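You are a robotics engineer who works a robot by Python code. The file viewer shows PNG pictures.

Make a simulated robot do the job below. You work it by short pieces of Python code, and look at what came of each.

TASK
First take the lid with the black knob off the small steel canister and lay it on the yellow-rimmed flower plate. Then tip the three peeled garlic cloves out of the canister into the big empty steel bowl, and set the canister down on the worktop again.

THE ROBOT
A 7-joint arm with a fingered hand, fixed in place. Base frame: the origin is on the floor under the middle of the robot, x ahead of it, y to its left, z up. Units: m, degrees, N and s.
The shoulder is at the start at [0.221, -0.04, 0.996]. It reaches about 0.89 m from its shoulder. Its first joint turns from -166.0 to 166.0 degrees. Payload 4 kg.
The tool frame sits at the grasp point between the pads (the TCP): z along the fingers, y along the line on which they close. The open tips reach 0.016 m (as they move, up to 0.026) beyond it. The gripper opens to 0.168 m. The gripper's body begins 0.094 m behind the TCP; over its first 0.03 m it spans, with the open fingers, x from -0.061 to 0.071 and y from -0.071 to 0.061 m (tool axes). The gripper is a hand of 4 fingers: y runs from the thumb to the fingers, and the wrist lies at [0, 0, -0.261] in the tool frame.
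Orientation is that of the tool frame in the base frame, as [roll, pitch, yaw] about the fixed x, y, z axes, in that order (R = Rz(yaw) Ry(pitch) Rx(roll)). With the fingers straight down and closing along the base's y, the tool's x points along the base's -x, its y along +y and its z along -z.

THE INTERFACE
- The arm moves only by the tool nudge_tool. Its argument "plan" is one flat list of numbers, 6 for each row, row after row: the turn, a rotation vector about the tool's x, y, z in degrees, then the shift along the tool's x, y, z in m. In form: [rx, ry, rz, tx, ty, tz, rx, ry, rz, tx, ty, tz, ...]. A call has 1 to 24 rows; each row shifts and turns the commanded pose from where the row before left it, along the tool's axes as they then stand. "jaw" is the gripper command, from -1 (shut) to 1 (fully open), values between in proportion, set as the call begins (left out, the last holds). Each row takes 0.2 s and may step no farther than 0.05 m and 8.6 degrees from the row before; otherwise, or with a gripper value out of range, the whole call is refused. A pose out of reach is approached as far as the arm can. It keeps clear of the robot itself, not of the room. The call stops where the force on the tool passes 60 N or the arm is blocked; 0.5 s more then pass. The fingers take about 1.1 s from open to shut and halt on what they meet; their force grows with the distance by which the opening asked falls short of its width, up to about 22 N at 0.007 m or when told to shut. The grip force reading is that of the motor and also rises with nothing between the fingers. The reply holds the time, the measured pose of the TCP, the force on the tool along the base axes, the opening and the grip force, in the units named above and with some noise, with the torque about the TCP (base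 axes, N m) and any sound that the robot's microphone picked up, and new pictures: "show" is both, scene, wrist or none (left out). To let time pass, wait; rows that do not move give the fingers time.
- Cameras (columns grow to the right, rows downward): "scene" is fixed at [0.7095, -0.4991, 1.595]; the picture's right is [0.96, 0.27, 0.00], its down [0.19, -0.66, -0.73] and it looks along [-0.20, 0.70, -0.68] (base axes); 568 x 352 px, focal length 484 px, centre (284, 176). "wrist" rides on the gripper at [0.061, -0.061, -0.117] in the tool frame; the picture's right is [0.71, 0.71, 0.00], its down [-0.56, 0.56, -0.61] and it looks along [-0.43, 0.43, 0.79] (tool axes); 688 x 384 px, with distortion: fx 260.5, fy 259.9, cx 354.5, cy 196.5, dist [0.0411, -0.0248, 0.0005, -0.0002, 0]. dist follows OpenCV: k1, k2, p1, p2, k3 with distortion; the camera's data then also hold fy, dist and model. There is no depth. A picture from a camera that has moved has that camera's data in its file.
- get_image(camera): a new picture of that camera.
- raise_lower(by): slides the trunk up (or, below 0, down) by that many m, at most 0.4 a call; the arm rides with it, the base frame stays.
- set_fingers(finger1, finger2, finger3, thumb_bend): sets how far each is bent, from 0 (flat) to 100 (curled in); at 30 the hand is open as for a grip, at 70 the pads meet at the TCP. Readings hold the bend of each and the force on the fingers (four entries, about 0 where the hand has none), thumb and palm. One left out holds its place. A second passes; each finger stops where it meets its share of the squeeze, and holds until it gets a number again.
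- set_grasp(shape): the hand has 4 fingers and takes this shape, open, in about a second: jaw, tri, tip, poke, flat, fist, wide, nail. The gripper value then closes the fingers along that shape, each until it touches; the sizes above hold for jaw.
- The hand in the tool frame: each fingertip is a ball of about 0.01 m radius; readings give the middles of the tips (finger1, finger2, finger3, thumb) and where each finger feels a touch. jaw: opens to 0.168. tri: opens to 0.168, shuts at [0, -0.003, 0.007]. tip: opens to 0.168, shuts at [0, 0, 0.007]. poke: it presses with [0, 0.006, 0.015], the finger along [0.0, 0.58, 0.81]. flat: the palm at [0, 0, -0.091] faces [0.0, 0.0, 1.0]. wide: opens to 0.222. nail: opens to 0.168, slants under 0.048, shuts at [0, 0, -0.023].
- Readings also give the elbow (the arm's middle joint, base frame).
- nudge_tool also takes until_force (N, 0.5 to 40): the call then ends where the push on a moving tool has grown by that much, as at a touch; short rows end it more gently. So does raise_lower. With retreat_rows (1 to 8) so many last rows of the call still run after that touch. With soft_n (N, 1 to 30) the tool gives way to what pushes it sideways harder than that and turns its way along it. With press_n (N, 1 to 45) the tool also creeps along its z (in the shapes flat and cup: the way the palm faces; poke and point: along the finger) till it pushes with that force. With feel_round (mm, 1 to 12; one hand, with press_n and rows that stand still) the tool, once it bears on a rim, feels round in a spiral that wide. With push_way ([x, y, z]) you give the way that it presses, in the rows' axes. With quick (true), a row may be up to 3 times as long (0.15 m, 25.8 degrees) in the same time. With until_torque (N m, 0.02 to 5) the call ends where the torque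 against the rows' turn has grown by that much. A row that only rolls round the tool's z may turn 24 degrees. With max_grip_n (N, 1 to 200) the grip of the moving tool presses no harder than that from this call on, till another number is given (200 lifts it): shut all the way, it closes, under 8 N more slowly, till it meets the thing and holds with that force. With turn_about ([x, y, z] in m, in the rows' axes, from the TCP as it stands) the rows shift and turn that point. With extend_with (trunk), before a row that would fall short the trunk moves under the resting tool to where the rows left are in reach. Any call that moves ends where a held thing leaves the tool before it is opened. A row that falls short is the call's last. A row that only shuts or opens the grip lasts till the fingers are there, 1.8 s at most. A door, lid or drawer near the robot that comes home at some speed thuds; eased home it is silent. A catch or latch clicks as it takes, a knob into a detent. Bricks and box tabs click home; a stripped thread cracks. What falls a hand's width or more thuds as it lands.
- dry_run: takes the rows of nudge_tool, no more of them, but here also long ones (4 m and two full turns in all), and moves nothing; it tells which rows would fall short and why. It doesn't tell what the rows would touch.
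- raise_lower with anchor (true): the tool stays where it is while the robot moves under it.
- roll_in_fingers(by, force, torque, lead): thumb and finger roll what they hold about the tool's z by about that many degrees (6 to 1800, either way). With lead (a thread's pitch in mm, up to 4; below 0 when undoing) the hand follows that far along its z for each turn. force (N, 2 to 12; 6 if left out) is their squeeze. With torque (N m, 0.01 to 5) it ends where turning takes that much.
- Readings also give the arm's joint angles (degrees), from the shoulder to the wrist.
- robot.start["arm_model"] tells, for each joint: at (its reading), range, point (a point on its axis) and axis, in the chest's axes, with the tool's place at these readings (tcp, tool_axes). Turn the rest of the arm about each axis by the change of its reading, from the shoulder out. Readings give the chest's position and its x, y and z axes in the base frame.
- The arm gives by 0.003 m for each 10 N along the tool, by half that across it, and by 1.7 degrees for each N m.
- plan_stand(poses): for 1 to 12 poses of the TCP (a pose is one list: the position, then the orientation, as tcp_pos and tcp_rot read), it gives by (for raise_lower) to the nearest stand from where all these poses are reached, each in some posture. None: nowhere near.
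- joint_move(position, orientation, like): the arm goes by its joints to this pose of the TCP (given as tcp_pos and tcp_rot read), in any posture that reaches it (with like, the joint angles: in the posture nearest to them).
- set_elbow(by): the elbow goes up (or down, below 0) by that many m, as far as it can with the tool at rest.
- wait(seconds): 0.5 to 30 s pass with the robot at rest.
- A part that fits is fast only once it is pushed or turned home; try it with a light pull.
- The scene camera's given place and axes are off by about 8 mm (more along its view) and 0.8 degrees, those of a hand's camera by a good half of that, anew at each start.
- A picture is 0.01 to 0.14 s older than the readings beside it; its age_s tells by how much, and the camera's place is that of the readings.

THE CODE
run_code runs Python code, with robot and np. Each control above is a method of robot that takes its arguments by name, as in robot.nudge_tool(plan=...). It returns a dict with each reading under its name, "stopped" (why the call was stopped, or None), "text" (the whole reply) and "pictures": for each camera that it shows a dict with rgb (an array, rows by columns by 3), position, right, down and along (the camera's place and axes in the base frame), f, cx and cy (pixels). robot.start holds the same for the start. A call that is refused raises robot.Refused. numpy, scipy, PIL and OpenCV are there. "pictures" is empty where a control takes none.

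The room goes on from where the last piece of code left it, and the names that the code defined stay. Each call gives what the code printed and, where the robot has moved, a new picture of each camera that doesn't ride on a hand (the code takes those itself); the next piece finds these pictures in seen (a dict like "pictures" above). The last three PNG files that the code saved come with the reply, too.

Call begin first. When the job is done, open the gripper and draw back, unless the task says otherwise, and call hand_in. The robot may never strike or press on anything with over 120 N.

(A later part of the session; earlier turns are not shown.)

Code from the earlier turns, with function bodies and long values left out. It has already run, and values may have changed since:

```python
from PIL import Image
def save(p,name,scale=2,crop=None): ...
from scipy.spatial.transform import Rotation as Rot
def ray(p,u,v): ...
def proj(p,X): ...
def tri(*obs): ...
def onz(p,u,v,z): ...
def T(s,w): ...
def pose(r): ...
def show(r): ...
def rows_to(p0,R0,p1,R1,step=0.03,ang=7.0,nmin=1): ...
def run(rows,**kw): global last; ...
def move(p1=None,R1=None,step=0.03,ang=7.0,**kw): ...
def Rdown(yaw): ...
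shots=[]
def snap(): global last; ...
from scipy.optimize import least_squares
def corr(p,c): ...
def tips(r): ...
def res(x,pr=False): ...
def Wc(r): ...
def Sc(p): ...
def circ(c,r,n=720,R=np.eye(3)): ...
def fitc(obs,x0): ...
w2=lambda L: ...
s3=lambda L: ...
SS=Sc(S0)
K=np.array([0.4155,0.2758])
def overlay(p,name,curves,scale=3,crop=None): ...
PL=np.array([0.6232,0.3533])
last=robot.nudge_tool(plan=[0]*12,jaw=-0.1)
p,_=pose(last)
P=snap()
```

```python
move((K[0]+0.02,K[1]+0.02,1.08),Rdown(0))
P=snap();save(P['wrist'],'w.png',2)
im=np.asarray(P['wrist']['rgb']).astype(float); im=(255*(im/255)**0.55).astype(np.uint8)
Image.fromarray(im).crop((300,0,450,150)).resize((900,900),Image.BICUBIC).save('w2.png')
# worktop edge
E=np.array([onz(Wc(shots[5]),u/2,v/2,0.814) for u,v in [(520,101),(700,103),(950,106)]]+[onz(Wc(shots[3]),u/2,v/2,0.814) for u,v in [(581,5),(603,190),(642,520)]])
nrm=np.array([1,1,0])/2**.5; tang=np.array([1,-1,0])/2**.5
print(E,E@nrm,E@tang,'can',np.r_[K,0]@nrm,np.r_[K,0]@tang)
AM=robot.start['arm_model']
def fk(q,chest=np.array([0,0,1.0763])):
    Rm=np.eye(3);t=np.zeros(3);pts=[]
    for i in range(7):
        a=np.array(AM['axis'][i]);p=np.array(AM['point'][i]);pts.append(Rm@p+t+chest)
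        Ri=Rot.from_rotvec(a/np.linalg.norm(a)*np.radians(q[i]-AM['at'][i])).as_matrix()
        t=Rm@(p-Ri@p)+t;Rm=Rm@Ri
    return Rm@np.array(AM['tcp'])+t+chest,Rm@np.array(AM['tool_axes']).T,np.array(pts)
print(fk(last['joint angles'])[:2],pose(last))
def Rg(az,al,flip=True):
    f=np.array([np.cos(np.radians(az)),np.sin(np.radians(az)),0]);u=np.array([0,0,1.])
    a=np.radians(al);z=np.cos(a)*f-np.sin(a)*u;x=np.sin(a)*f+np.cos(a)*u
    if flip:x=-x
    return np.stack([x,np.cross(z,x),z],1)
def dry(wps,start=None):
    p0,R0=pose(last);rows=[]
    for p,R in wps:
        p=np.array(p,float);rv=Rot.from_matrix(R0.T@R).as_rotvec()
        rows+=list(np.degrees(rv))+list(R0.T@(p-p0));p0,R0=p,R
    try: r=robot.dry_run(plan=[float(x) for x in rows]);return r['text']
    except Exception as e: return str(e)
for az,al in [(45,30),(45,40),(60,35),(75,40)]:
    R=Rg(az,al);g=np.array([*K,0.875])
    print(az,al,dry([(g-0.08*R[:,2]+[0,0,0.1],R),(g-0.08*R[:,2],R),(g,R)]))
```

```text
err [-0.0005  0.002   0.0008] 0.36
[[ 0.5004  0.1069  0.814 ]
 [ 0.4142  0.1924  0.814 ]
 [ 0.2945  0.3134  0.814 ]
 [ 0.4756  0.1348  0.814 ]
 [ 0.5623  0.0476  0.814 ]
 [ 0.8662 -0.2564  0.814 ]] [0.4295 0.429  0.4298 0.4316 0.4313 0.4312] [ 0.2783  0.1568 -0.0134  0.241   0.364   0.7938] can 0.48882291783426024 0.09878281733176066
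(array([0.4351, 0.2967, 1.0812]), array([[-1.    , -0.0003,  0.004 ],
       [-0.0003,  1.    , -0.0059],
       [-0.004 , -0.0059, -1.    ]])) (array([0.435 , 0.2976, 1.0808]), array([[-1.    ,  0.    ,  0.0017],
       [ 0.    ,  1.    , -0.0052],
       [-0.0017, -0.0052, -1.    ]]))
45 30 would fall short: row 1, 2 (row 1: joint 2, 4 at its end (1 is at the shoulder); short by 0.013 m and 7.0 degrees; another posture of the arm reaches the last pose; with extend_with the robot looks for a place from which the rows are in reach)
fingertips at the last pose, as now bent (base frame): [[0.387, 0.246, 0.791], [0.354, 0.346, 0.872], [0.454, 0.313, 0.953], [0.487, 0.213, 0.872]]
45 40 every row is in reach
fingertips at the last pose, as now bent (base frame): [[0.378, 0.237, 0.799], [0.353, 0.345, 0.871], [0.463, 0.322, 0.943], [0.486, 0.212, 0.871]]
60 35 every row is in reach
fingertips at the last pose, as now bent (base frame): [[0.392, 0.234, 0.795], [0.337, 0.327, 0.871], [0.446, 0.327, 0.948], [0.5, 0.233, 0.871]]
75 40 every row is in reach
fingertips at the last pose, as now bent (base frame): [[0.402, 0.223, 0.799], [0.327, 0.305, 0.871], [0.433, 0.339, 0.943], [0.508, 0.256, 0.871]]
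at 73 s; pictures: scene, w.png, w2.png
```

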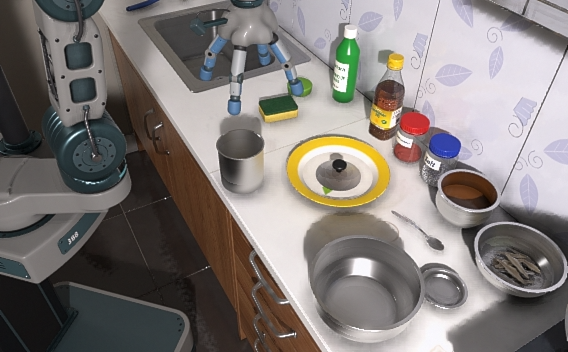

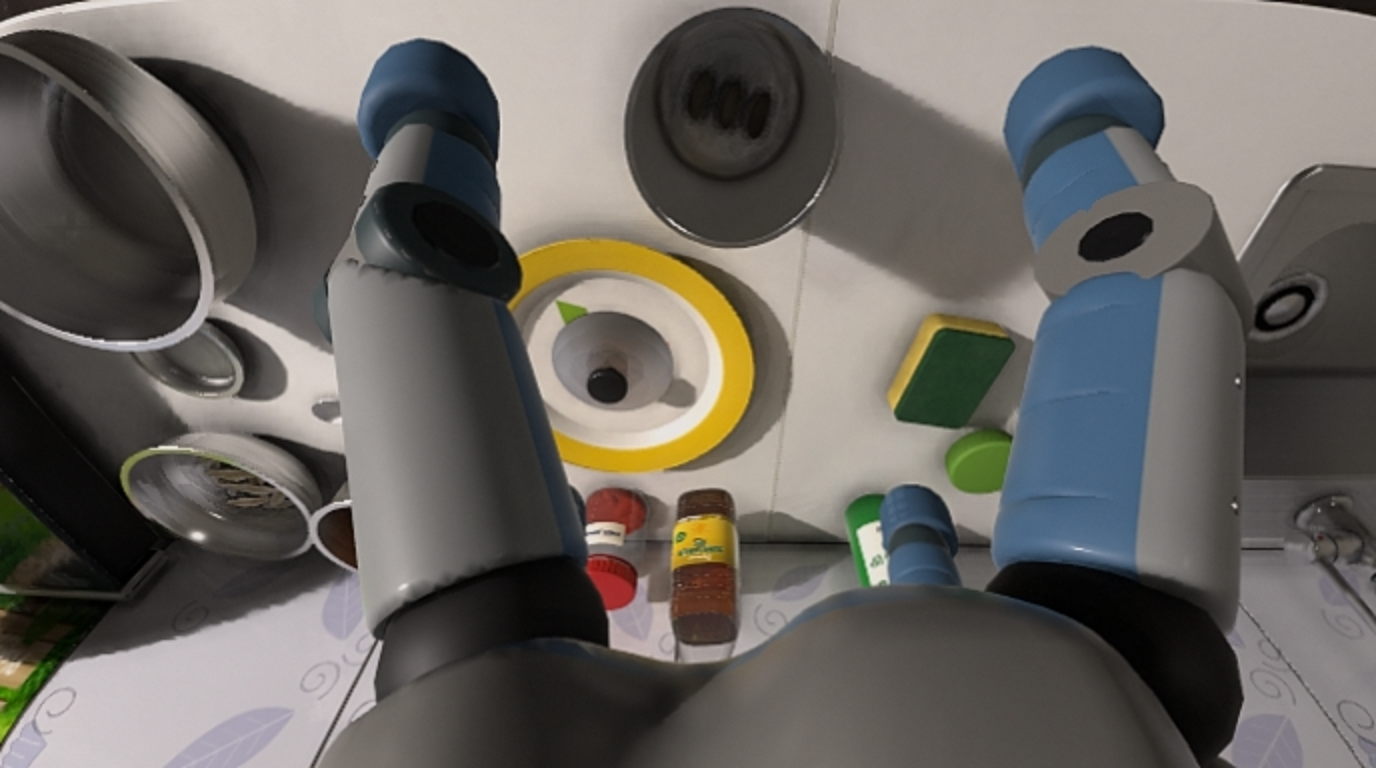

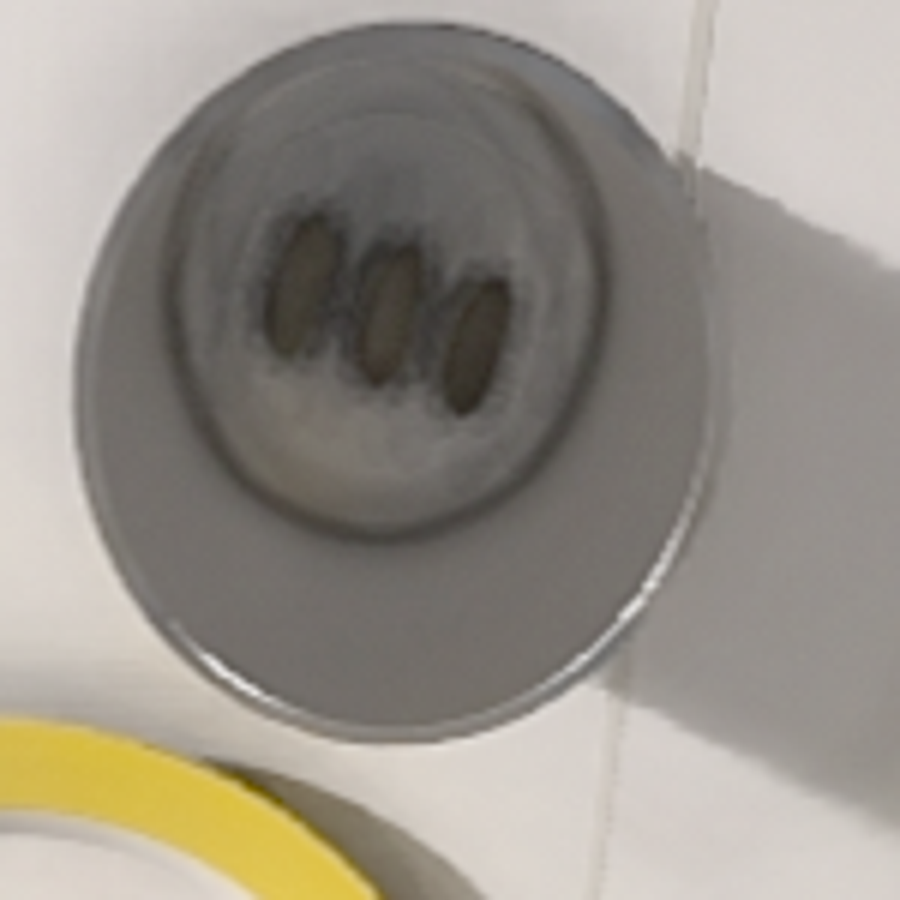

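```python
def ony(p,u,v,y):
    o,d=ray(p,u,v);return o+d*(y-o[1])/d[1]
c=np.array([0.52,0.12,1.151])
for nm,(u,v),yo in [('knee pinch',(707,460),-.012),('knee flat',(733,445),-.012),('base',(630,290),0),('tip flat',(865,555),0),('tip pinch',(662,585),0),('f1 knee',(222,378),-.012),('f1 knee flat',(190,350),-.012),('body r',(657,200),0),('body l',(277,230),0),('collar l',(358,20),0),('collar r',(577,20),0)]:
    print(nm,(ony(SS,u/5+170-.4,v/5-.4,0.12+yo)-c).round(3))
rim=fitc([(SS,np.array([(81,468),(322,462),(200,395),(205,547)])/5-.4+[200,50]),
 (Wc(last),np.array([(72,400),(727,420),(410,18),(400,745)])/6-.42+[300,0]),
 (Wc(shots[-2]),w2([(590,10),(740,184),(896,20),(640,135)]))],[0.415,0.276,0.93,0.05]);print(rim)
overlay(SS,'s.png',[circ((*K,z),0.0485,60) for z in (0.82,0.9)]+[circ((0.7298,0.0212,0.8967),0.0966,100),circ((0.7298,0.0212,0.817),0.06,60)],4,(180,100,480,352))
```

```text
knee pinch [ 0.076 -0.012  0.044]
knee flat [ 0.083 -0.012  0.05 ]
base [0.048 0.    0.089]
tip flat [0.124 0.    0.011]
tip pinch [ 0.062  0.    -0.013]
f1 knee [-0.076 -0.012  0.046]
f1 knee flat [-0.086 -0.012  0.054]
body r [0.055 0.    0.118]
body l [-0.059  0.     0.091]
collar l [-0.031  0.     0.159]
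collar r [0.031 0.    0.166]
(array([0.4157, 0.2768, 0.9248, 0.0522]), array([0.7, 0.7, 0.2, 0.2, 0.2, 0.6, 0.1, 0.1, 0.1, 0.8, 0.1, 0.5]))
at 73 s; pictures: s.png
```

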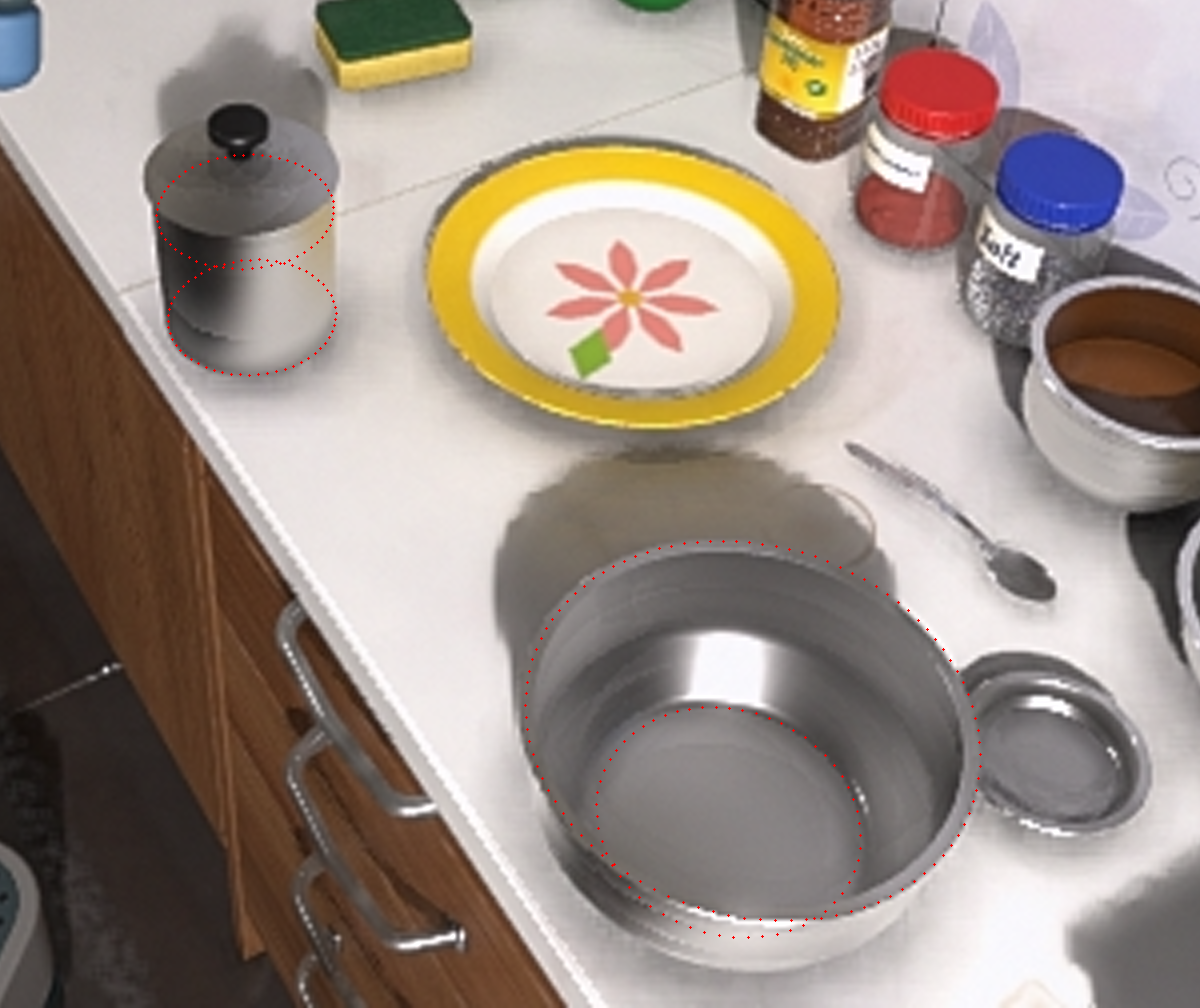

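```python
K=np.array([0.4156,0.2764]);ZT=0.814;B=np.array([0.7298,0.0212,0.898]);BR=0.098
def seg(a,b,r,n=10): return [(*(np.array(a)+(np.array(b)-np.array(a))*t),r) for t in np.linspace(0,1,n)]
def handm(openy=False):
    S={}
    for nm,sg in (('f1',1),('f3',-1)):
        S[nm]=seg((sg*.042,0,-.097),(sg*.085,0,-.052),.016)+seg((sg*.085,0,-.052),(sg*.125,0,-.012),.014)
    for nm,sg in (('f2',1),('th',-1)):
        kn,tp=((.083,-.05),(.094,.007)) if openy else ((.076,-.045),(.06,.007))
        S[nm]=seg((0,sg*.042,-.097),(0,sg*kn[0],kn[1]),.016)+seg((0,sg*kn[0],kn[1]),(0,sg*tp[0],tp[1]),.014)
    S['body']=[(.036*np.cos(t),.036*np.sin(t),-.115,.027) for t in np.arange(8)*np.pi/4]+[(0,0,-.135,.048)]+seg((0,0,-.16),(0,0,-.2),.036)
    S['wrist']=[(0,0,-.22,.05),(0,0,-.261,.075)]
    S['cam']=[(.061,-.061,-.122,.022),(.04,-.04,-.13,.015)]
    return {k:np.array(v) for k,v in S.items()}
def clear(p,R,S,bowl=True):
    out={}
    for k,v in S.items():
        X=p+v[:,:3]@R.T;r=v[:,3]
        dn=0.430-X@nrm;dz=X[:,2]-ZT
        dc=np.where((dn>0)&(dz>0),np.hypot(dn,dz),np.maximum(dn,dz))-r
        rho=np.hypot(X[:,0]-B[0],X[:,1]-B[1]);db=np.hypot(np.maximum(abs(rho-BR+.003)-.004,0),np.maximum(X[:,2]-B[2],0))-r
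        out[k]=(round(float(dc.min()),3),round(float(db.min()),3))
    return out
HP=0.060
def cansph(Rgr,pg):
    pts=[]
    for z in np.linspace(ZT+.003,0.925,8):
        pts+=list(circ((*K,z),0.05,24))
    return np.c_[(np.array(pts)-pg)@Rgr,np.full(len(pts),.003)]
for az,al in [(45,30),(45,35),(55,35),(45,40)]:
    R=Rg(az,al);pin=np.array([*K,ZT+HP]);pg=pin-0.002*R[:,2]
    print(az,al,{k:v[0] for k,v in clear(pg,R,handm(True)).items()})
    C=cansph(R,pg)
    print('   to can',{k:round(float((np.linalg.norm(v[:,None,:3]-C[None,:,:3],axis=2)-v[:,None,3]-.003).min()),3) for k,v in handm(True).items()})
def pourpose(az,al,th,lip,Rgr,pg):
    f=np.array([np.cos(np.radians(az)),np.sin(np.radians(az)),0])
    return Rot.from_rotvec(f*np.radians(th)).as_matrix()@Rg(az,al)
az,al=45,35
R=Rg(az,al);pg=np.array([*K,ZT+HP])-0.002*R[:,2]
S=handm();S['can']=cansph(R,pg)
lipT=R.T@(np.array([*K,0.925])+0.052*tang-pg)
for th in [0,30,45,60,75,90,100,110,120,130,140]:
    Rp=Rot.from_rotvec(nrm*np.radians(th)).as_matrix()@R
    for zl in np.arange(0.87,1.1,0.005):
        L=np.r_[B[:2],zl]-0.025*tang;p=L-Rp@lipT
        c=clear(p,Rp,S);m=min(min(v) for v in c.values())
        if m>=0.015: print(th,round(zl,3),p,min(c,key=lambda k:min(c[k])));break
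```

```text
45 30 {'f1': 0.001, 'f3': 0.13, 'f2': 0.043, 'th': 0.043, 'body': 0.079, 'wrist': 0.167, 'cam': 0.083}
   to can {'f1': 0.019, 'f3': 0.019, 'f2': 0.022, 'th': 0.022, 'body': 0.02, 'wrist': 0.102, 'cam': 0.073}
45 35 {'f1': 0.01, 'f3': 0.135, 'f2': 0.043, 'th': 0.043, 'body': 0.086, 'wrist': 0.174, 'cam': 0.09}
   to can {'f1': 0.023, 'f3': 0.022, 'f2': 0.019, 'th': 0.019, 'body': 0.017, 'wrist': 0.1, 'cam': 0.07}
55 35 {'f1': 0.009, 'f3': 0.135, 'f2': 0.043, 'th': 0.043, 'body': 0.085, 'wrist': 0.172, 'cam': 0.082}
   to can {'f1': 0.022, 'f3': 0.022, 'f2': 0.02, 'th': 0.02, 'body': 0.017, 'wrist': 0.099, 'cam': 0.069}
45 40 {'f1': 0.018, 'f3': 0.14, 'f2': 0.043, 'th': 0.043, 'body': 0.093, 'wrist': 0.181, 'cam': 0.097}
   to can {'f1': 0.027, 'f3': 0.026, 'f2': 0.016, 'th': 0.016, 'body': 0.016, 'wrist': 0.098, 'cam': 0.066}
0 1.07 [0.6742 0.0745 1.0201] f1
30 1.01 [0.6615 0.0872 0.9928] can
45 0.995 [0.66   0.0886 0.9965] can
60 0.96 [0.6621 0.0866 0.9801] can
75 0.945 [0.6674 0.0813 0.9823] th
90 0.935 [0.6757 0.073  0.987 ] th
100 0.935 [0.6826 0.066  0.9949] th
110 0.935 [0.6904 0.0583 1.0009] th
120 0.935 [0.6988 0.0499 1.005 ] body
130 0.945 [0.7076 0.0411 1.0169] body
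140 0.955 [0.7165 0.0322 1.0266] body
at 73 s; pictures: none, as the robot has not moved
```

```python
az,al=45,38
RG=Rg(az,al);PG=np.array([*K,ZT+HP])-0.002*RG[:,2]
S=handm();S['can']=cansph(RG,PG)
lipT=RG.T@(np.array([*K,0.925])+0.052*tang-PG)
def PP(th,zl,off=-0.025):
    Rp=Rot.from_rotvec(nrm*np.radians(th)).as_matrix()@RG
    return np.r_[B[:2],zl]+off*tang-Rp@lipT,Rp
pour=[(0,1.085),(30,1.035),(60,0.98),(80,0.945),(90,0.938),(100,0.937),(110,0.937),(120,0.942),(130,0.952)]
for th,zl in pour:
    p,Rp=PP(th,zl);c=clear(p,Rp,S);print(th,p,min(min(v) for v in c.values()),min(c,key=lambda k:min(c[k])))
up=np.array([0,0,1.])
w=[(np.array([*K,1.08]),Rdown(45)),(PG+0.17*up,RG),(PG,RG),(PG+0.16*up,RG)]+[PP(*a) for a in pour]
print(dry(w))
```

```text
0 [0.6742 0.0745 1.0352] 0.035 f1
30 [0.6616 0.0872 1.0179] 0.043 can
60 [0.6621 0.0866 1.0001] 0.033 can
80 [0.67   0.0788 0.9876] 0.019 th
90 [0.6758 0.073  0.99  ] 0.019 th
100 [0.6827 0.066  0.9969] 0.018 th
110 [0.6905 0.0583 1.0029] 0.019 th
120 [0.6989 0.0499 1.0119] 0.02 body
130 [0.7077 0.0411 1.0238] 0.022 body
would fall short: row 8, 9, 10, 11, 12, 13 (row 8: joint 5 at its end (1 is at the shoulder); short by 0.014 m and 16.0 degrees; no clear posture reaches the last pose from here; it does with the tool turned by [4.0, 5.0, -13.0] degrees about the base axes; with extend_with the robot looks for a place from which the rows are in reach)
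fingertips at the last pose, as now bent (base frame): [[0.63, 0.046, 1.074], [0.753, 0.004, 1.099], [0.791, 0.048, 0.979], [0.667, 0.09, 0.955]]
at 73 s; pictures: scene
```

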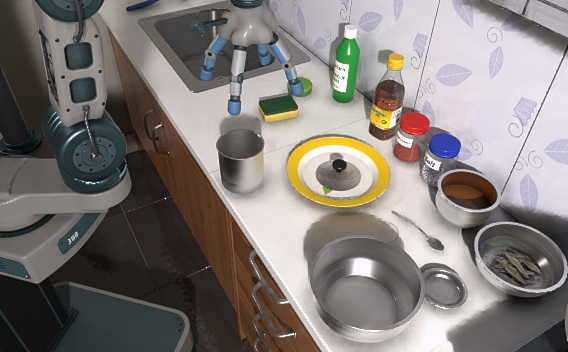

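```python
def PP(th,zl,azp,off=-0.025):
    f=np.array([np.cos(np.radians(azp)),np.sin(np.radians(azp)),0]);s=np.cross(f,up)
    Rp=Rot.from_rotvec(f*np.radians(th)).as_matrix()@Rg(azp,al)
    return np.r_[B[:2],zl]+off*s-Rp@lipT,Rp
pour=[(0,1.085),(30,1.035),(60,0.98),(80,0.945),(90,0.938),(100,0.937),(110,0.937),(120,0.942),(130,0.952),(140,0.965)]
for azp in [25,10,0,-15,-30]:
    w=[(np.array([*K,1.08]),Rdown(45)),(PG+0.17*up,RG),(PG,RG),(PG+0.16*up,RG)]+[PP(*a,azp) for a in pour]
    print(azp,[min(min(v) for v in clear(*PP(*a,azp),S).values()) for a in pour],dry(w).split('\n')[0])
```

```text
25 [0.035, 0.043, 0.033, 0.019, 0.019, 0.018, 0.019, 0.02, 0.022, 0.027] every row is in reach
10 [0.035, 0.043, 0.033, 0.019, 0.019, 0.018, 0.019, 0.02, 0.022, 0.027] every row is in reach
0 [0.035, 0.043, 0.033, 0.019, 0.019, 0.018, 0.019, 0.02, 0.022, 0.027] every row is in reach
-15 [0.035, 0.043, 0.033, 0.019, 0.019, 0.018, 0.019, 0.02, 0.022, 0.027] every row is in reach
-30 [0.035, 0.043, 0.033, 0.019, 0.019, 0.018, 0.019, 0.02, 0.022, 0.027] every row is in reach
at 73 s; pictures: scene
```

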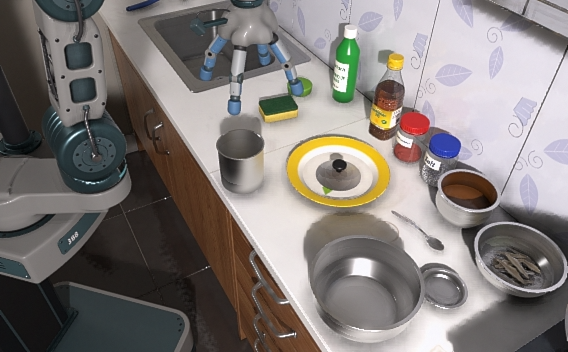

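```python
move((*K,1.10),Rdown(45))
last=robot.set_grasp(shape='tip')
move(PG+0.17*up,RG,step=0.02,ang=5)
P=snap();show(last);print(last['fingertips'])
cur=[circ((*K,0.925),0.052,50),circ((*K,0.817),0.049,50)]
overlay(Wc(last),'w.png',cur,2);save(P['scene'],'s.png',2)
```

```text
err [-0.0004 -0.0029 -0.0016] 0.3
err [0.0005 0.0036 0.0006] 0.38
{'clock': 78.6, 'stopped': None, 'tcp_pos': [0.4148, 0.2786, 1.046], 'tcp_rot': [179.4, 51.8, -135.6], 'contact_force': [-0.2, 0.3, 0.0], 'moment': [0.0, 0.03, 0.0], 'grip_width': 0.1681, 'grip_force': 0.1, 'bend': [4.0, 30.0, 5.0, 30.0], 'finger forces': [0.1, 0.0, 0.1, 0.0, 0.0, 0.0], 'joint angles': [13.8, -100.6, -24.1, 147.8, 32.1, 10.8, -67.5], 'elbow': [0.2162, -0.1131, 1.3318]}
[[0.124, -0.0002, -0.0132], [0.0001, 0.0942, 0.0071], [-0.1243, 0.0002, -0.0122], [-0.0001, -0.0941, 0.0074]]
at 79 s; pictures: scene, w.png, s.png
```

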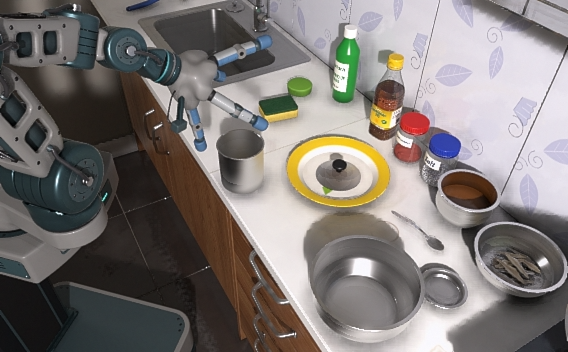

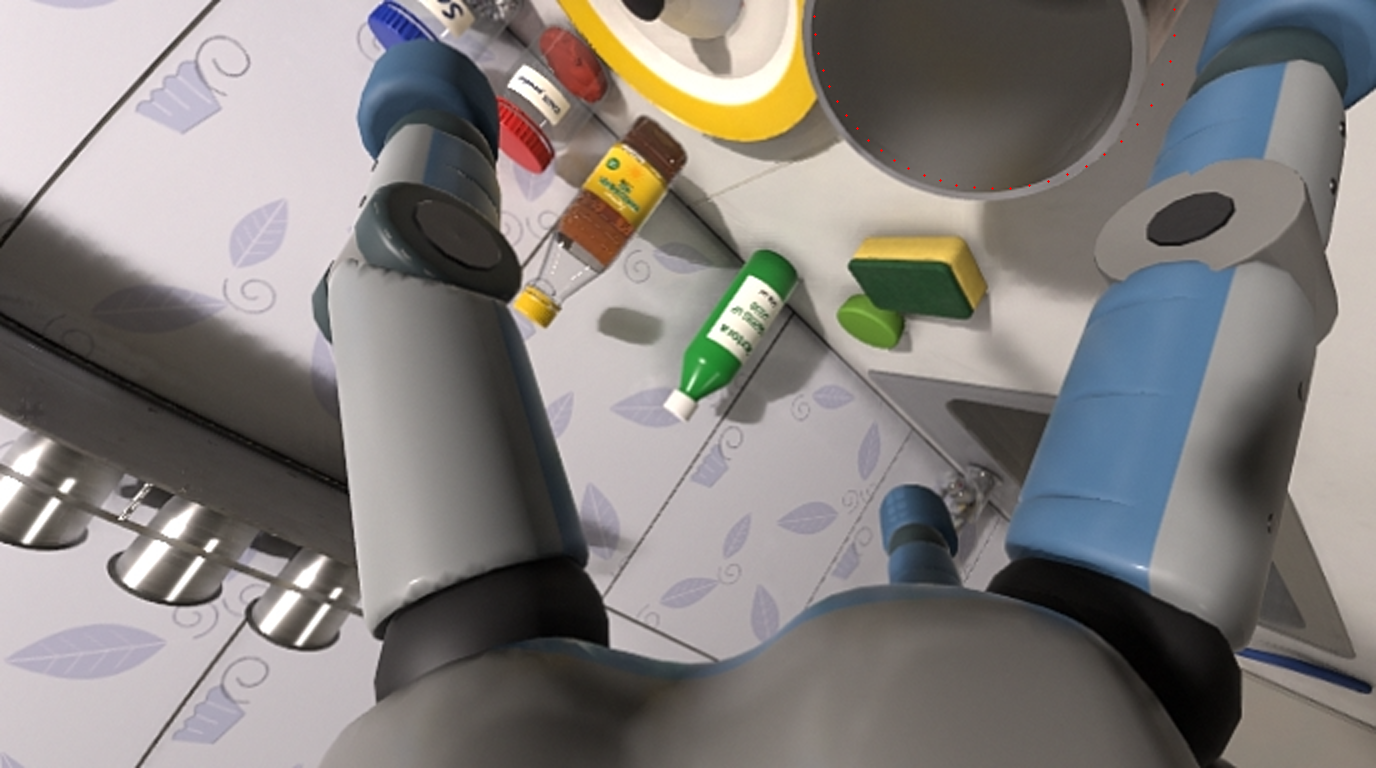

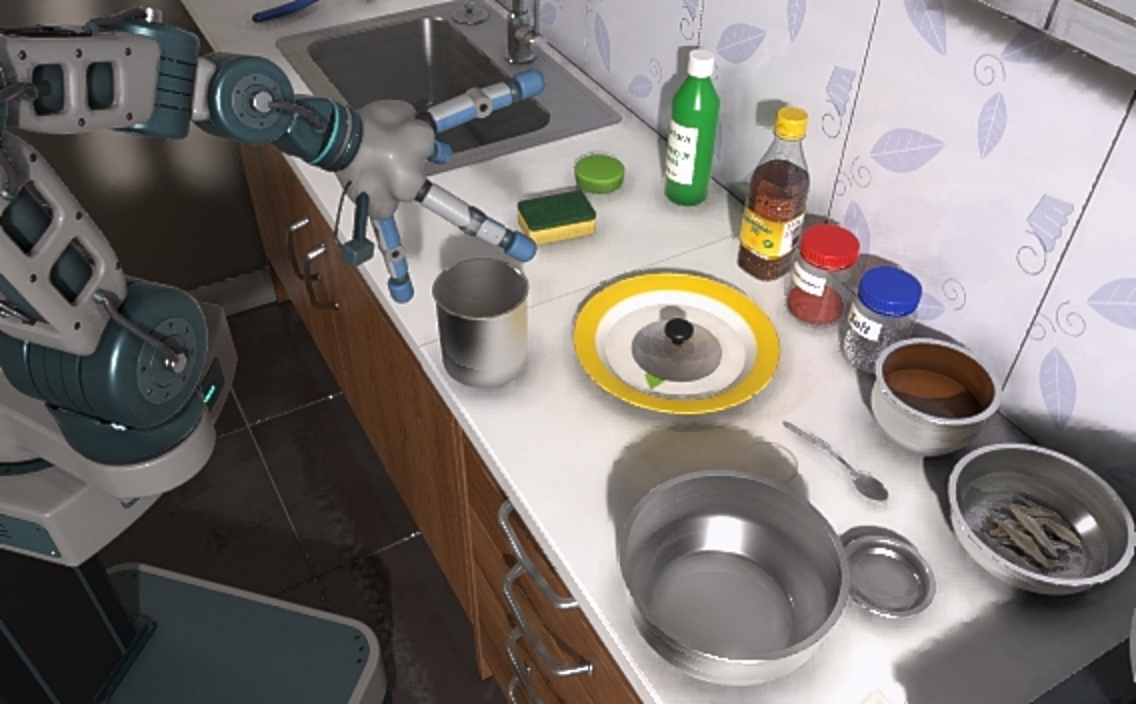

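```python
move(PG+0.07*up,RG,step=0.01,until_force=4)
P=snap();show(last)
overlay(Wc(last),'w.png',cur,2);overlay(Sc(P['scene']),'s.png',cur,5,(130,50,330,230))
```

```text
err [ 0.0004 -0.0017  0.0011] 0.57
{'clock': 83.5, 'stopped': None, 'tcp_pos': [0.4146, 0.2741, 0.9458], 'tcp_rot': [179.9, 52.3, -134.6], 'contact_force': [-0.6, 0.1, -0.8], 'moment': [0.01, 0.02, -0.01], 'grip_width': 0.1681, 'grip_force': 0.1, 'bend': [4.0, 30.0, 5.0, 30.0], 'finger forces': [0.1, 0.0, 0.0, 0.0, 0.0, 0.1], 'joint angles': [35.4, -115.2, 7.1, 144.1, 27.6, -16.1, -59.0], 'elbow': [0.2094, -0.0286, 1.3339]}
at 84 s; pictures: scene, w.png, s.png
```

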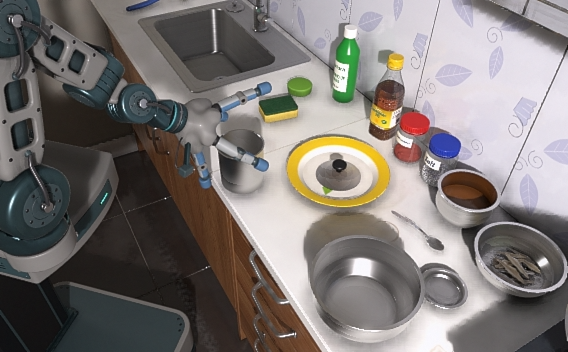

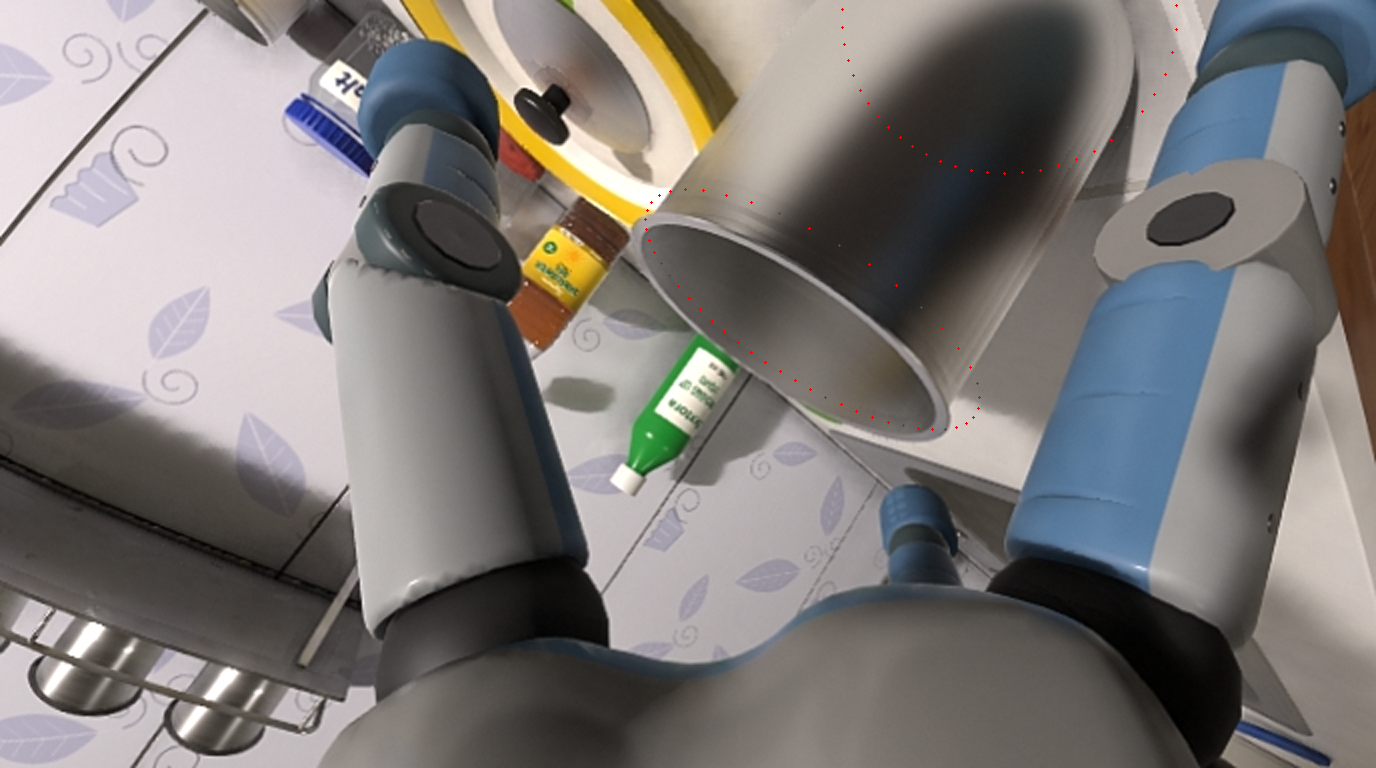

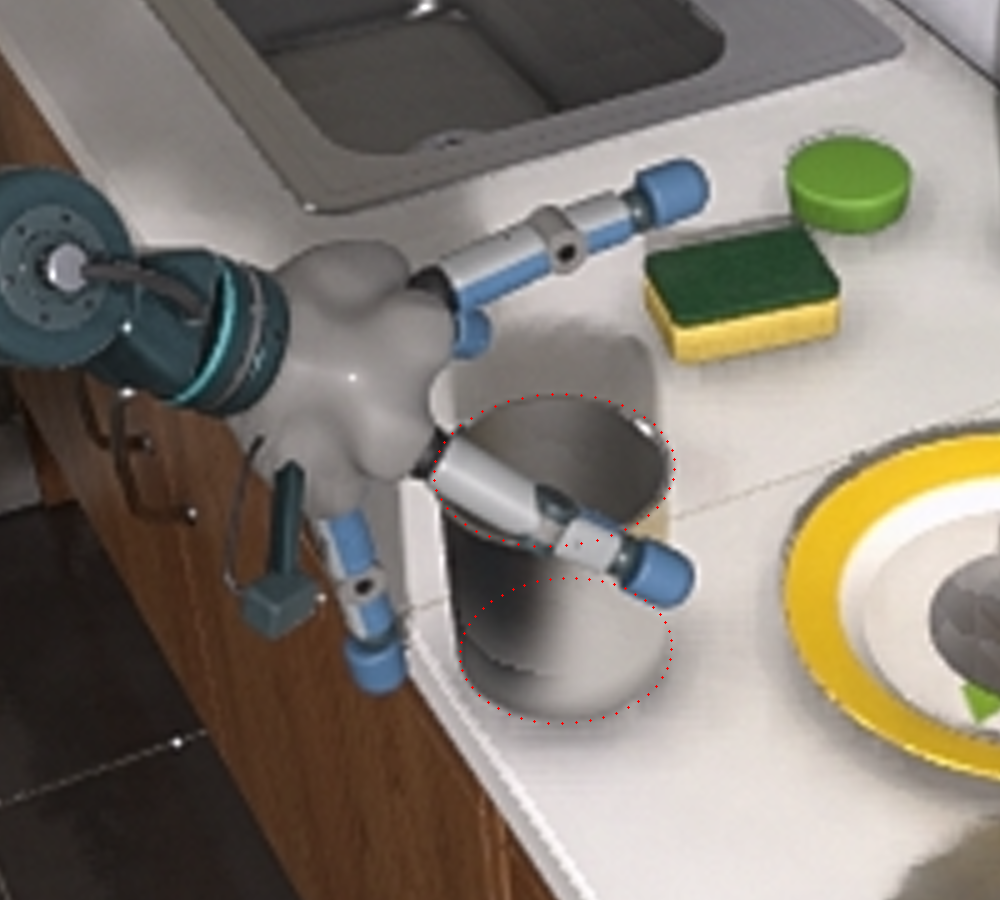

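```python
def fitc2(obs,x0,r=0.0522):
    def f(x):
        o=[]
        for p,pts in obs:
            uv=proj(p,circ(x[:3],r,3000))
            for q in pts: o.append(np.min(np.linalg.norm(uv-q,axis=1)))
        return np.array(o)
    s=least_squares(f,x0,diff_step=1e-3,x_scale=0.01); return s.x,s.fun.round(1)
o1=(Wc(shots[-1]),w2([(632,232),(660,212),(760,238),(870,308),(935,375),(950,420),(915,441),(830,420),(730,360),(660,292)]))
o2=(Wc(shots[-2]),w2([(803,25),(830,115),(900,178),(990,199),(1080,170),(1135,100),(1148,30)]))
print(fitc2([o1],[*K,.925]),fitc2([o2],[*K,.925]),fitc2([o1,o2],[*K,.925]))
print('knob on plate',proj(Wc(last),[0.6245,0.352,0.8535])*2,'seen ~(543,116)')
print('tips scene',(proj(SS,tips(last))-[130,50]+.5)*5)
print(fk(last['joint angles'],np.array(last['chest position']))[0],last['tcp_pos'],last['chest position'])
w=last['pictures']['wrist'];p,R=pose(last);print(R.T@(w['position']-p),R.T@w['along'],w['age_s'])
```

```text
(array([0.4187, 0.2803, 0.9299]), array([0.7, 0.6, 0.9, 0.9, 0.4, 1.1, 0.1, 2. , 1.8, 0.2])) (array([0.4187, 0.2818, 0.9263]), array([0.5, 0.2, 0.1, 0.7, 0.4, 1. , 0.8])) (array([0.4187, 0.2801, 0.9294]), array([0.3, 1.5, 0.3, 0.4, 0.7, 1.6, 0.8, 2.7, 2.4, 0.8, 1.9, 2.6, 2.2,
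       1.1, 0.7, 1. , 1.6]))
knob on plate [[548.57   108.8054]] seen ~(543,116)
tips scene [[382.7557 654.7006]
 [466.706  323.9016]
 [681.4925 178.2882]
 [666.7378 563.0548]]
[0.4157 0.2738 0.9456] [0.4146, 0.2741, 0.9458] [0.0004, -0.0007, 1.0755]
[ 0.0586 -0.062  -0.1163] [-0.4343  0.4326  0.7901] 0.05
at 84 s; pictures: none, as the robot has not moved
```

```python
OFF=np.array([0.003,0.0037,0.0045])
move(PG+OFF,RG,step=0.005,until_force=3)
P=snap();show(last)
def Woff(r):
    q=Wc(r);q['position']=q['position']-OFF;return q
cur2=cur+[circ((*K,ZT+HP),0.049,50)]
overlay(Woff(last),'w.png',cur2,2);overlay(Sc(P['scene']),'s.png',cur2,5,(130,50,330,230))
```

```text
err [-0.0006  0.0006 -0.0014] 0.22
{'clock': 87.0, 'stopped': None, 'tcp_pos': [0.4168, 0.2796, 0.8786], 'tcp_rot': [-179.9, 52.2, -135.0], 'contact_force': [0.4, -0.6, 0.3], 'moment': [-0.02, -0.03, 0.0], 'grip_width': 0.1681, 'grip_force': 0.0, 'bend': [4.0, 30.0, 5.0, 30.0], 'finger forces': [0.1, 0.0, 0.0, 0.0, 0.0, 0.0], 'joint angles': [42.9, -121.0, 26.6, 137.3, 29.3, -27.8, -53.5], 'elbow': [0.2103, 0.0331, 1.2958]}
at 87 s; pictures: scene, w.png, s.png
```

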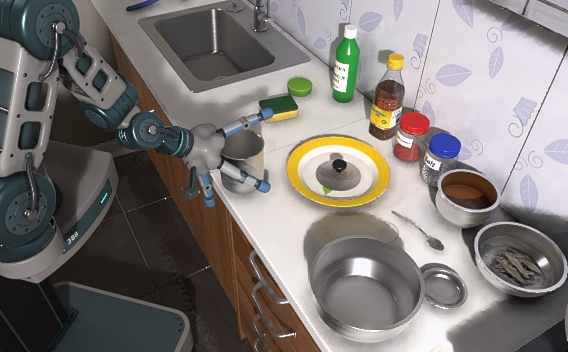

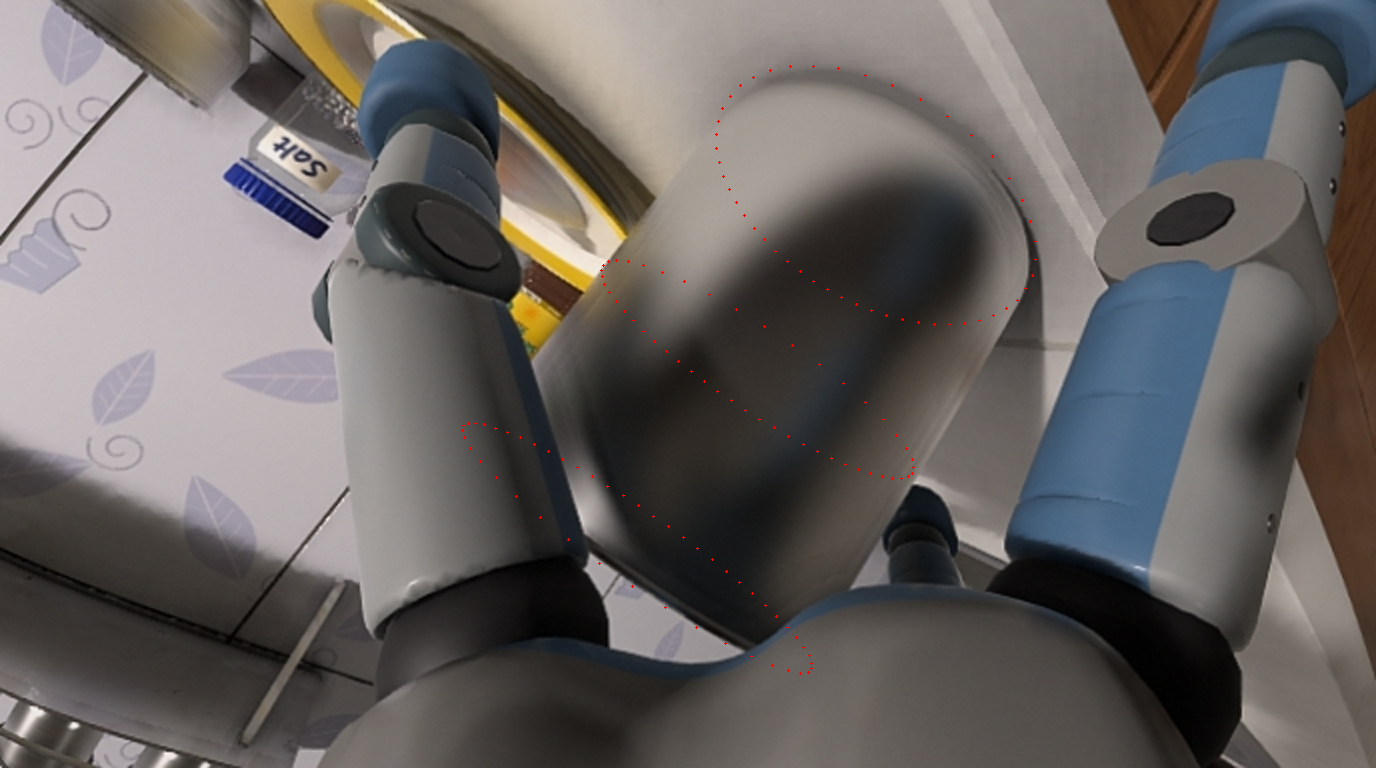

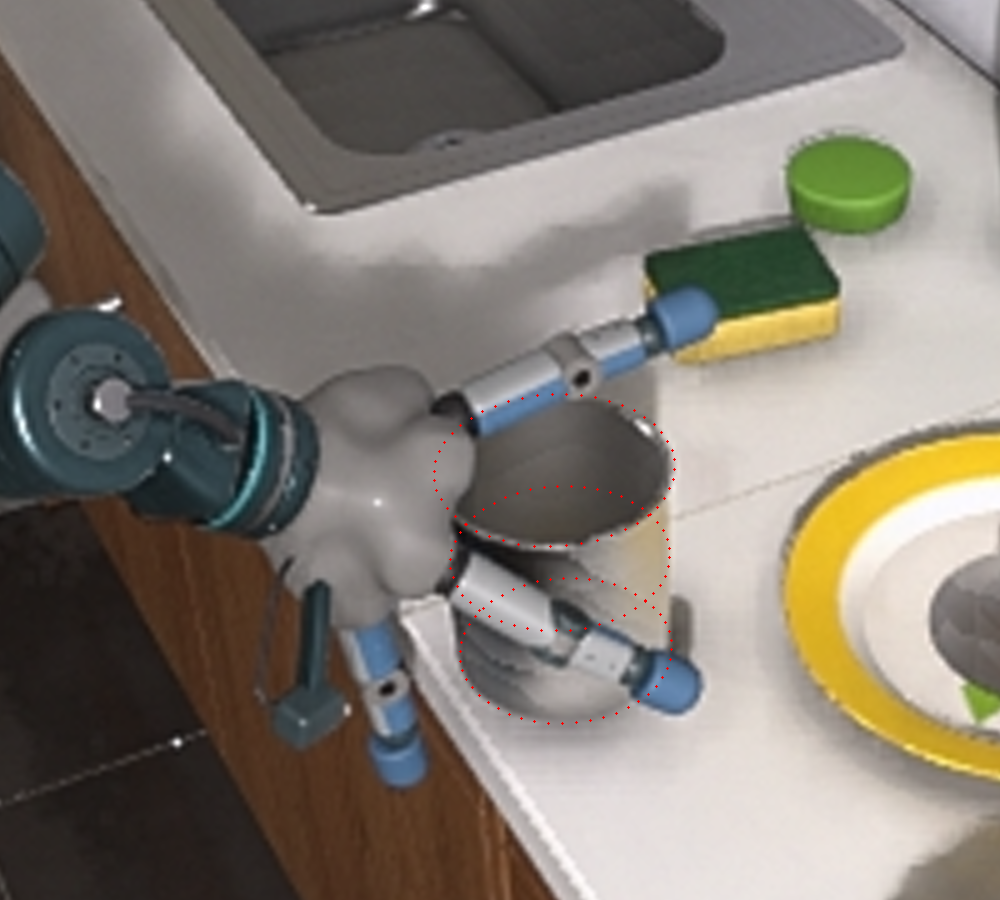

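```python
last=robot.nudge_tool(plan=[0]*6,jaw=0.38);show(last)
last=robot.nudge_tool(plan=[0]*18,jaw=-1,max_grip_n=6);show(last)
last=robot.nudge_tool(plan=[0]*24,jaw=-1,max_grip_n=20,show='both');print(last['text'])
G0=last
overlay(Woff(last),'w.png',cur2,2);overlay(Sc(last['pictures']['scene']),'s.png',cur2,5,(130,50,330,230))
```

```text
{'clock': 88.6, 'stopped': None, 'tcp_pos': [0.4168, 0.2795, 0.8786], 'tcp_rot': [-179.9, 52.2, -135.0], 'contact_force': [0.2, -0.1, 0.1], 'moment': [0.0, 0.01, 0.01], 'grip_width': 0.1162, 'grip_force': 0.0, 'bend': [4.0, 43.0, 4.0, 42.0], 'finger forces': [0.0, 0.0, 0.1, 0.0, 0.0, 0.1], 'joint angles': [42.9, -121.0, 26.5, 137.3, 29.3, -27.8, -53.6], 'elbow': [0.2103, 0.0331, 1.2958]}
{'clock': 91.1, 'stopped': None, 'tcp_pos': [0.4167, 0.2809, 0.8792], 'tcp_rot': [179.9, 51.9, -135.1], 'contact_force': [-2.0, -1.4, 0.4], 'moment': [-0.12, 0.12, -0.05], 'grip_width': 0.09, 'grip_force': 5.7, 'bend': [17.0, 49.0, 22.0, 49.0], 'finger forces': [2.7, 6.3, 0.0, 0.0, 6.1, 0.1], 'joint angles': [42.7, -120.5, 26.3, 137.4, 28.7, -27.4, -54.0], 'elbow': [0.2124, 0.0322, 1.2989]}
clock: 92.0
tcp_pos: [0.4168, 0.2805, 0.8791]
tcp_rot: [179.8, 51.7, -135.2]
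contact_force: [-1.5, -2.5, 0.7]
mean force: [-2.02, -2.1, -0.29]
moment: [-0.09, 0.19, -0.02]
grip_width: 0.0884
grip_force: 19.8
shape: tip
bend: [18.0, 49.0, 26.0, 49.0]
finger forces: [3.4, 19.3, 0.0, 0.0, 19.6, 0.0]
fingertips: [[0.1085, 0.0004, -0.0022], [-0.0001, 0.0541, 0.0062], [-0.0979, 0.0003, 0.0047], [0.0005, -0.0535, 0.0063]]
touch: [[0.1049, -0.0003, 0.0042], [-0.0003, 0.0486, 0.0053], -, [-0.0004, -0.0463, 0.0057]]
joint angles: [42.6, -120.4, 26.1, 137.4, 28.5, -27.2, -54.1]
elbow: [0.2155, 0.0323, 1.2975]
joints allow a turn about the tool's z of: [240.0, -120.0]
trunk travel left (down, up): [-0.56, 0.03]
chest position: [-0.0008, -0.001, 1.0758]
chest axes: [[1.0, -0.0001, 0.0001], [0.0001, 1.0, 0.0001], [-0.0001, -0.0001, 1.0]]
at 92 s; pictures: scene, w.png, s.png
```

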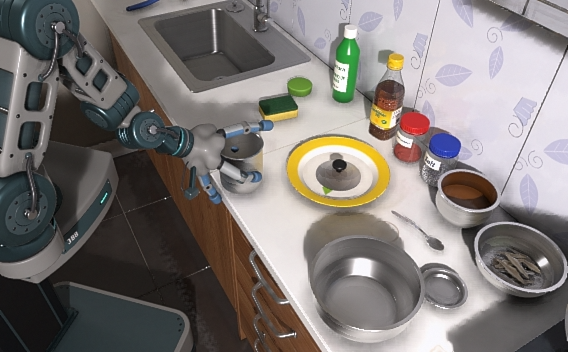

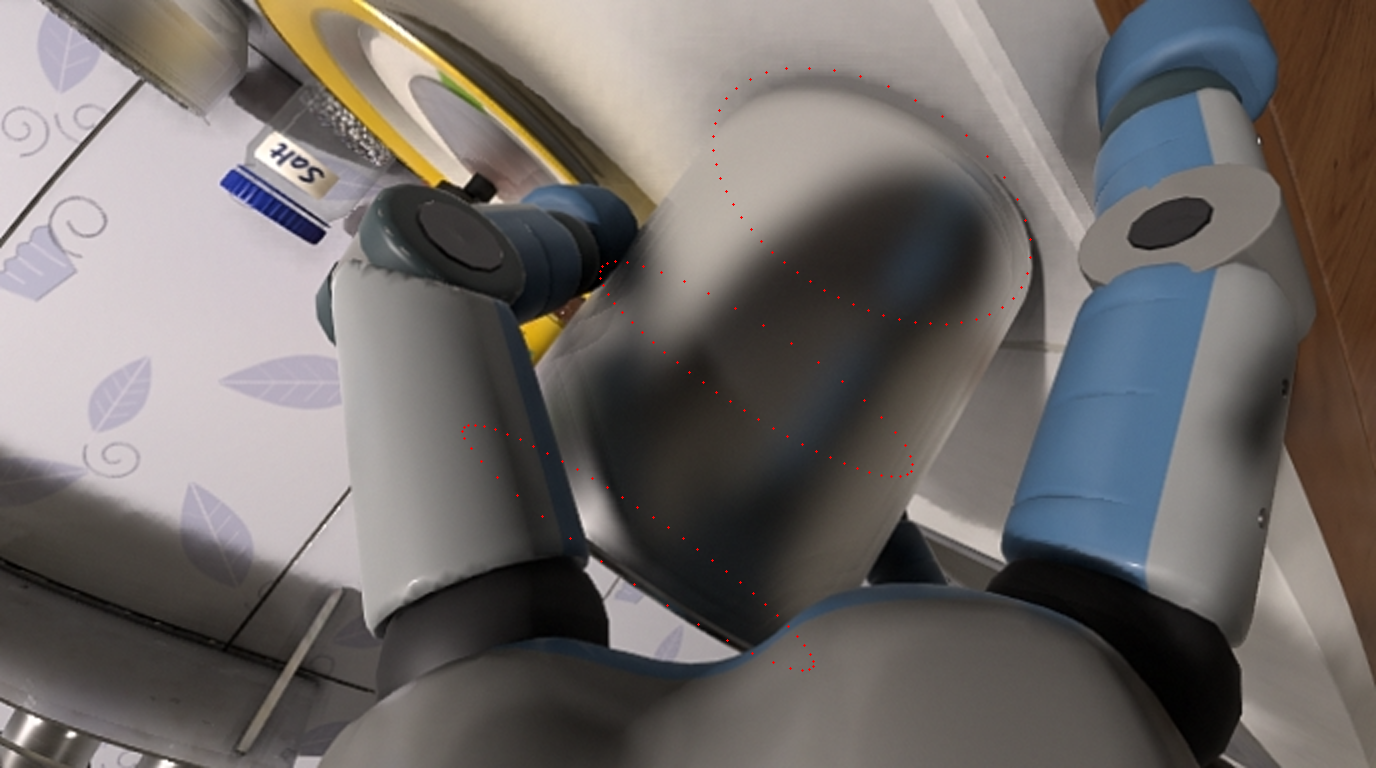

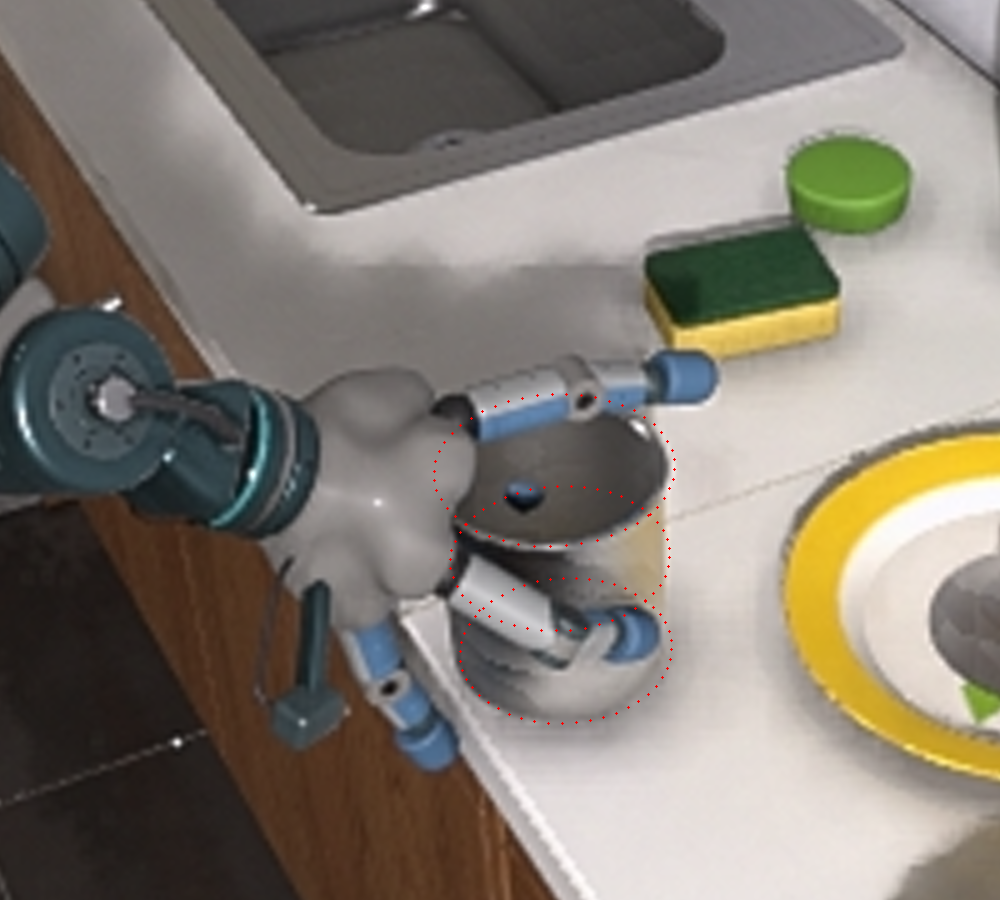

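```python
last=robot.set_fingers(finger1=4,finger3=8);print(last['text'])
P=snap();show(last)
overlay(Sc(P['scene']),'s.png',cur2,5,(130,50,330,230))
```

```text
clock: 92.9
tcp_pos: [0.4179, 0.2803, 0.8774]
tcp_rot: [180.0, 52.1, -135.1]
contact_force: [0.8, 0.9, 0.2]
mean force: [-0.59, -0.46, -0.09]
moment: [-0.02, -0.05, 0.01]
grip_width: 0.1221
grip_force: 19.0
shape: fingers
bend: [5.0, 49.0, 12.0, 49.0]
finger forces: [0.1, 19.0, 0.0, 0.0, 18.6, 0.1]
fingertips: [[0.1251, -0.0002, -0.0141], [-0.0001, 0.0541, 0.0062], [-0.1161, -0.0007, -0.0066], [0.0005, -0.0535, 0.0063]]
touch: [-, [0.0002, 0.048, 0.0058], -, [-0.0003, -0.0468, 0.0068]]
joint angles: [42.7, -120.6, 26.5, 137.3, 29.0, -27.7, -53.9]
elbow: [0.2153, 0.0331, 1.2955]
trunk travel left (down, up): [-0.56, 0.03]
chest position: [-0.0007, -0.0008, 1.0758]
chest axes: [[1.0, 0.0001, 0.0], [-0.0001, 1.0, -0.0001], [0.0, 0.0001, 1.0]]
{'clock': 93.2, 'stopped': None, 'tcp_pos': [0.418, 0.2803, 0.8774], 'tcp_rot': [180.0, 52.1, -135.1], 'contact_force': [0.2, 0.9, 0.2], 'moment': [-0.02, 0.0, 0.01], 'grip_width': 0.1219, 'grip_force': 18.9, 'bend': [5.0, 49.0, 9.0, 49.0], 'finger forces': [0.0, 18.9, 0.0, 0.0, 18.4, 0.0], 'joint angles': [42.8, -120.6, 26.5, 137.3, 29.0, -27.7, -53.9], 'elbow': [0.2153, 0.0331, 1.2955]}
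at 93 s; pictures: scene, s.png
```

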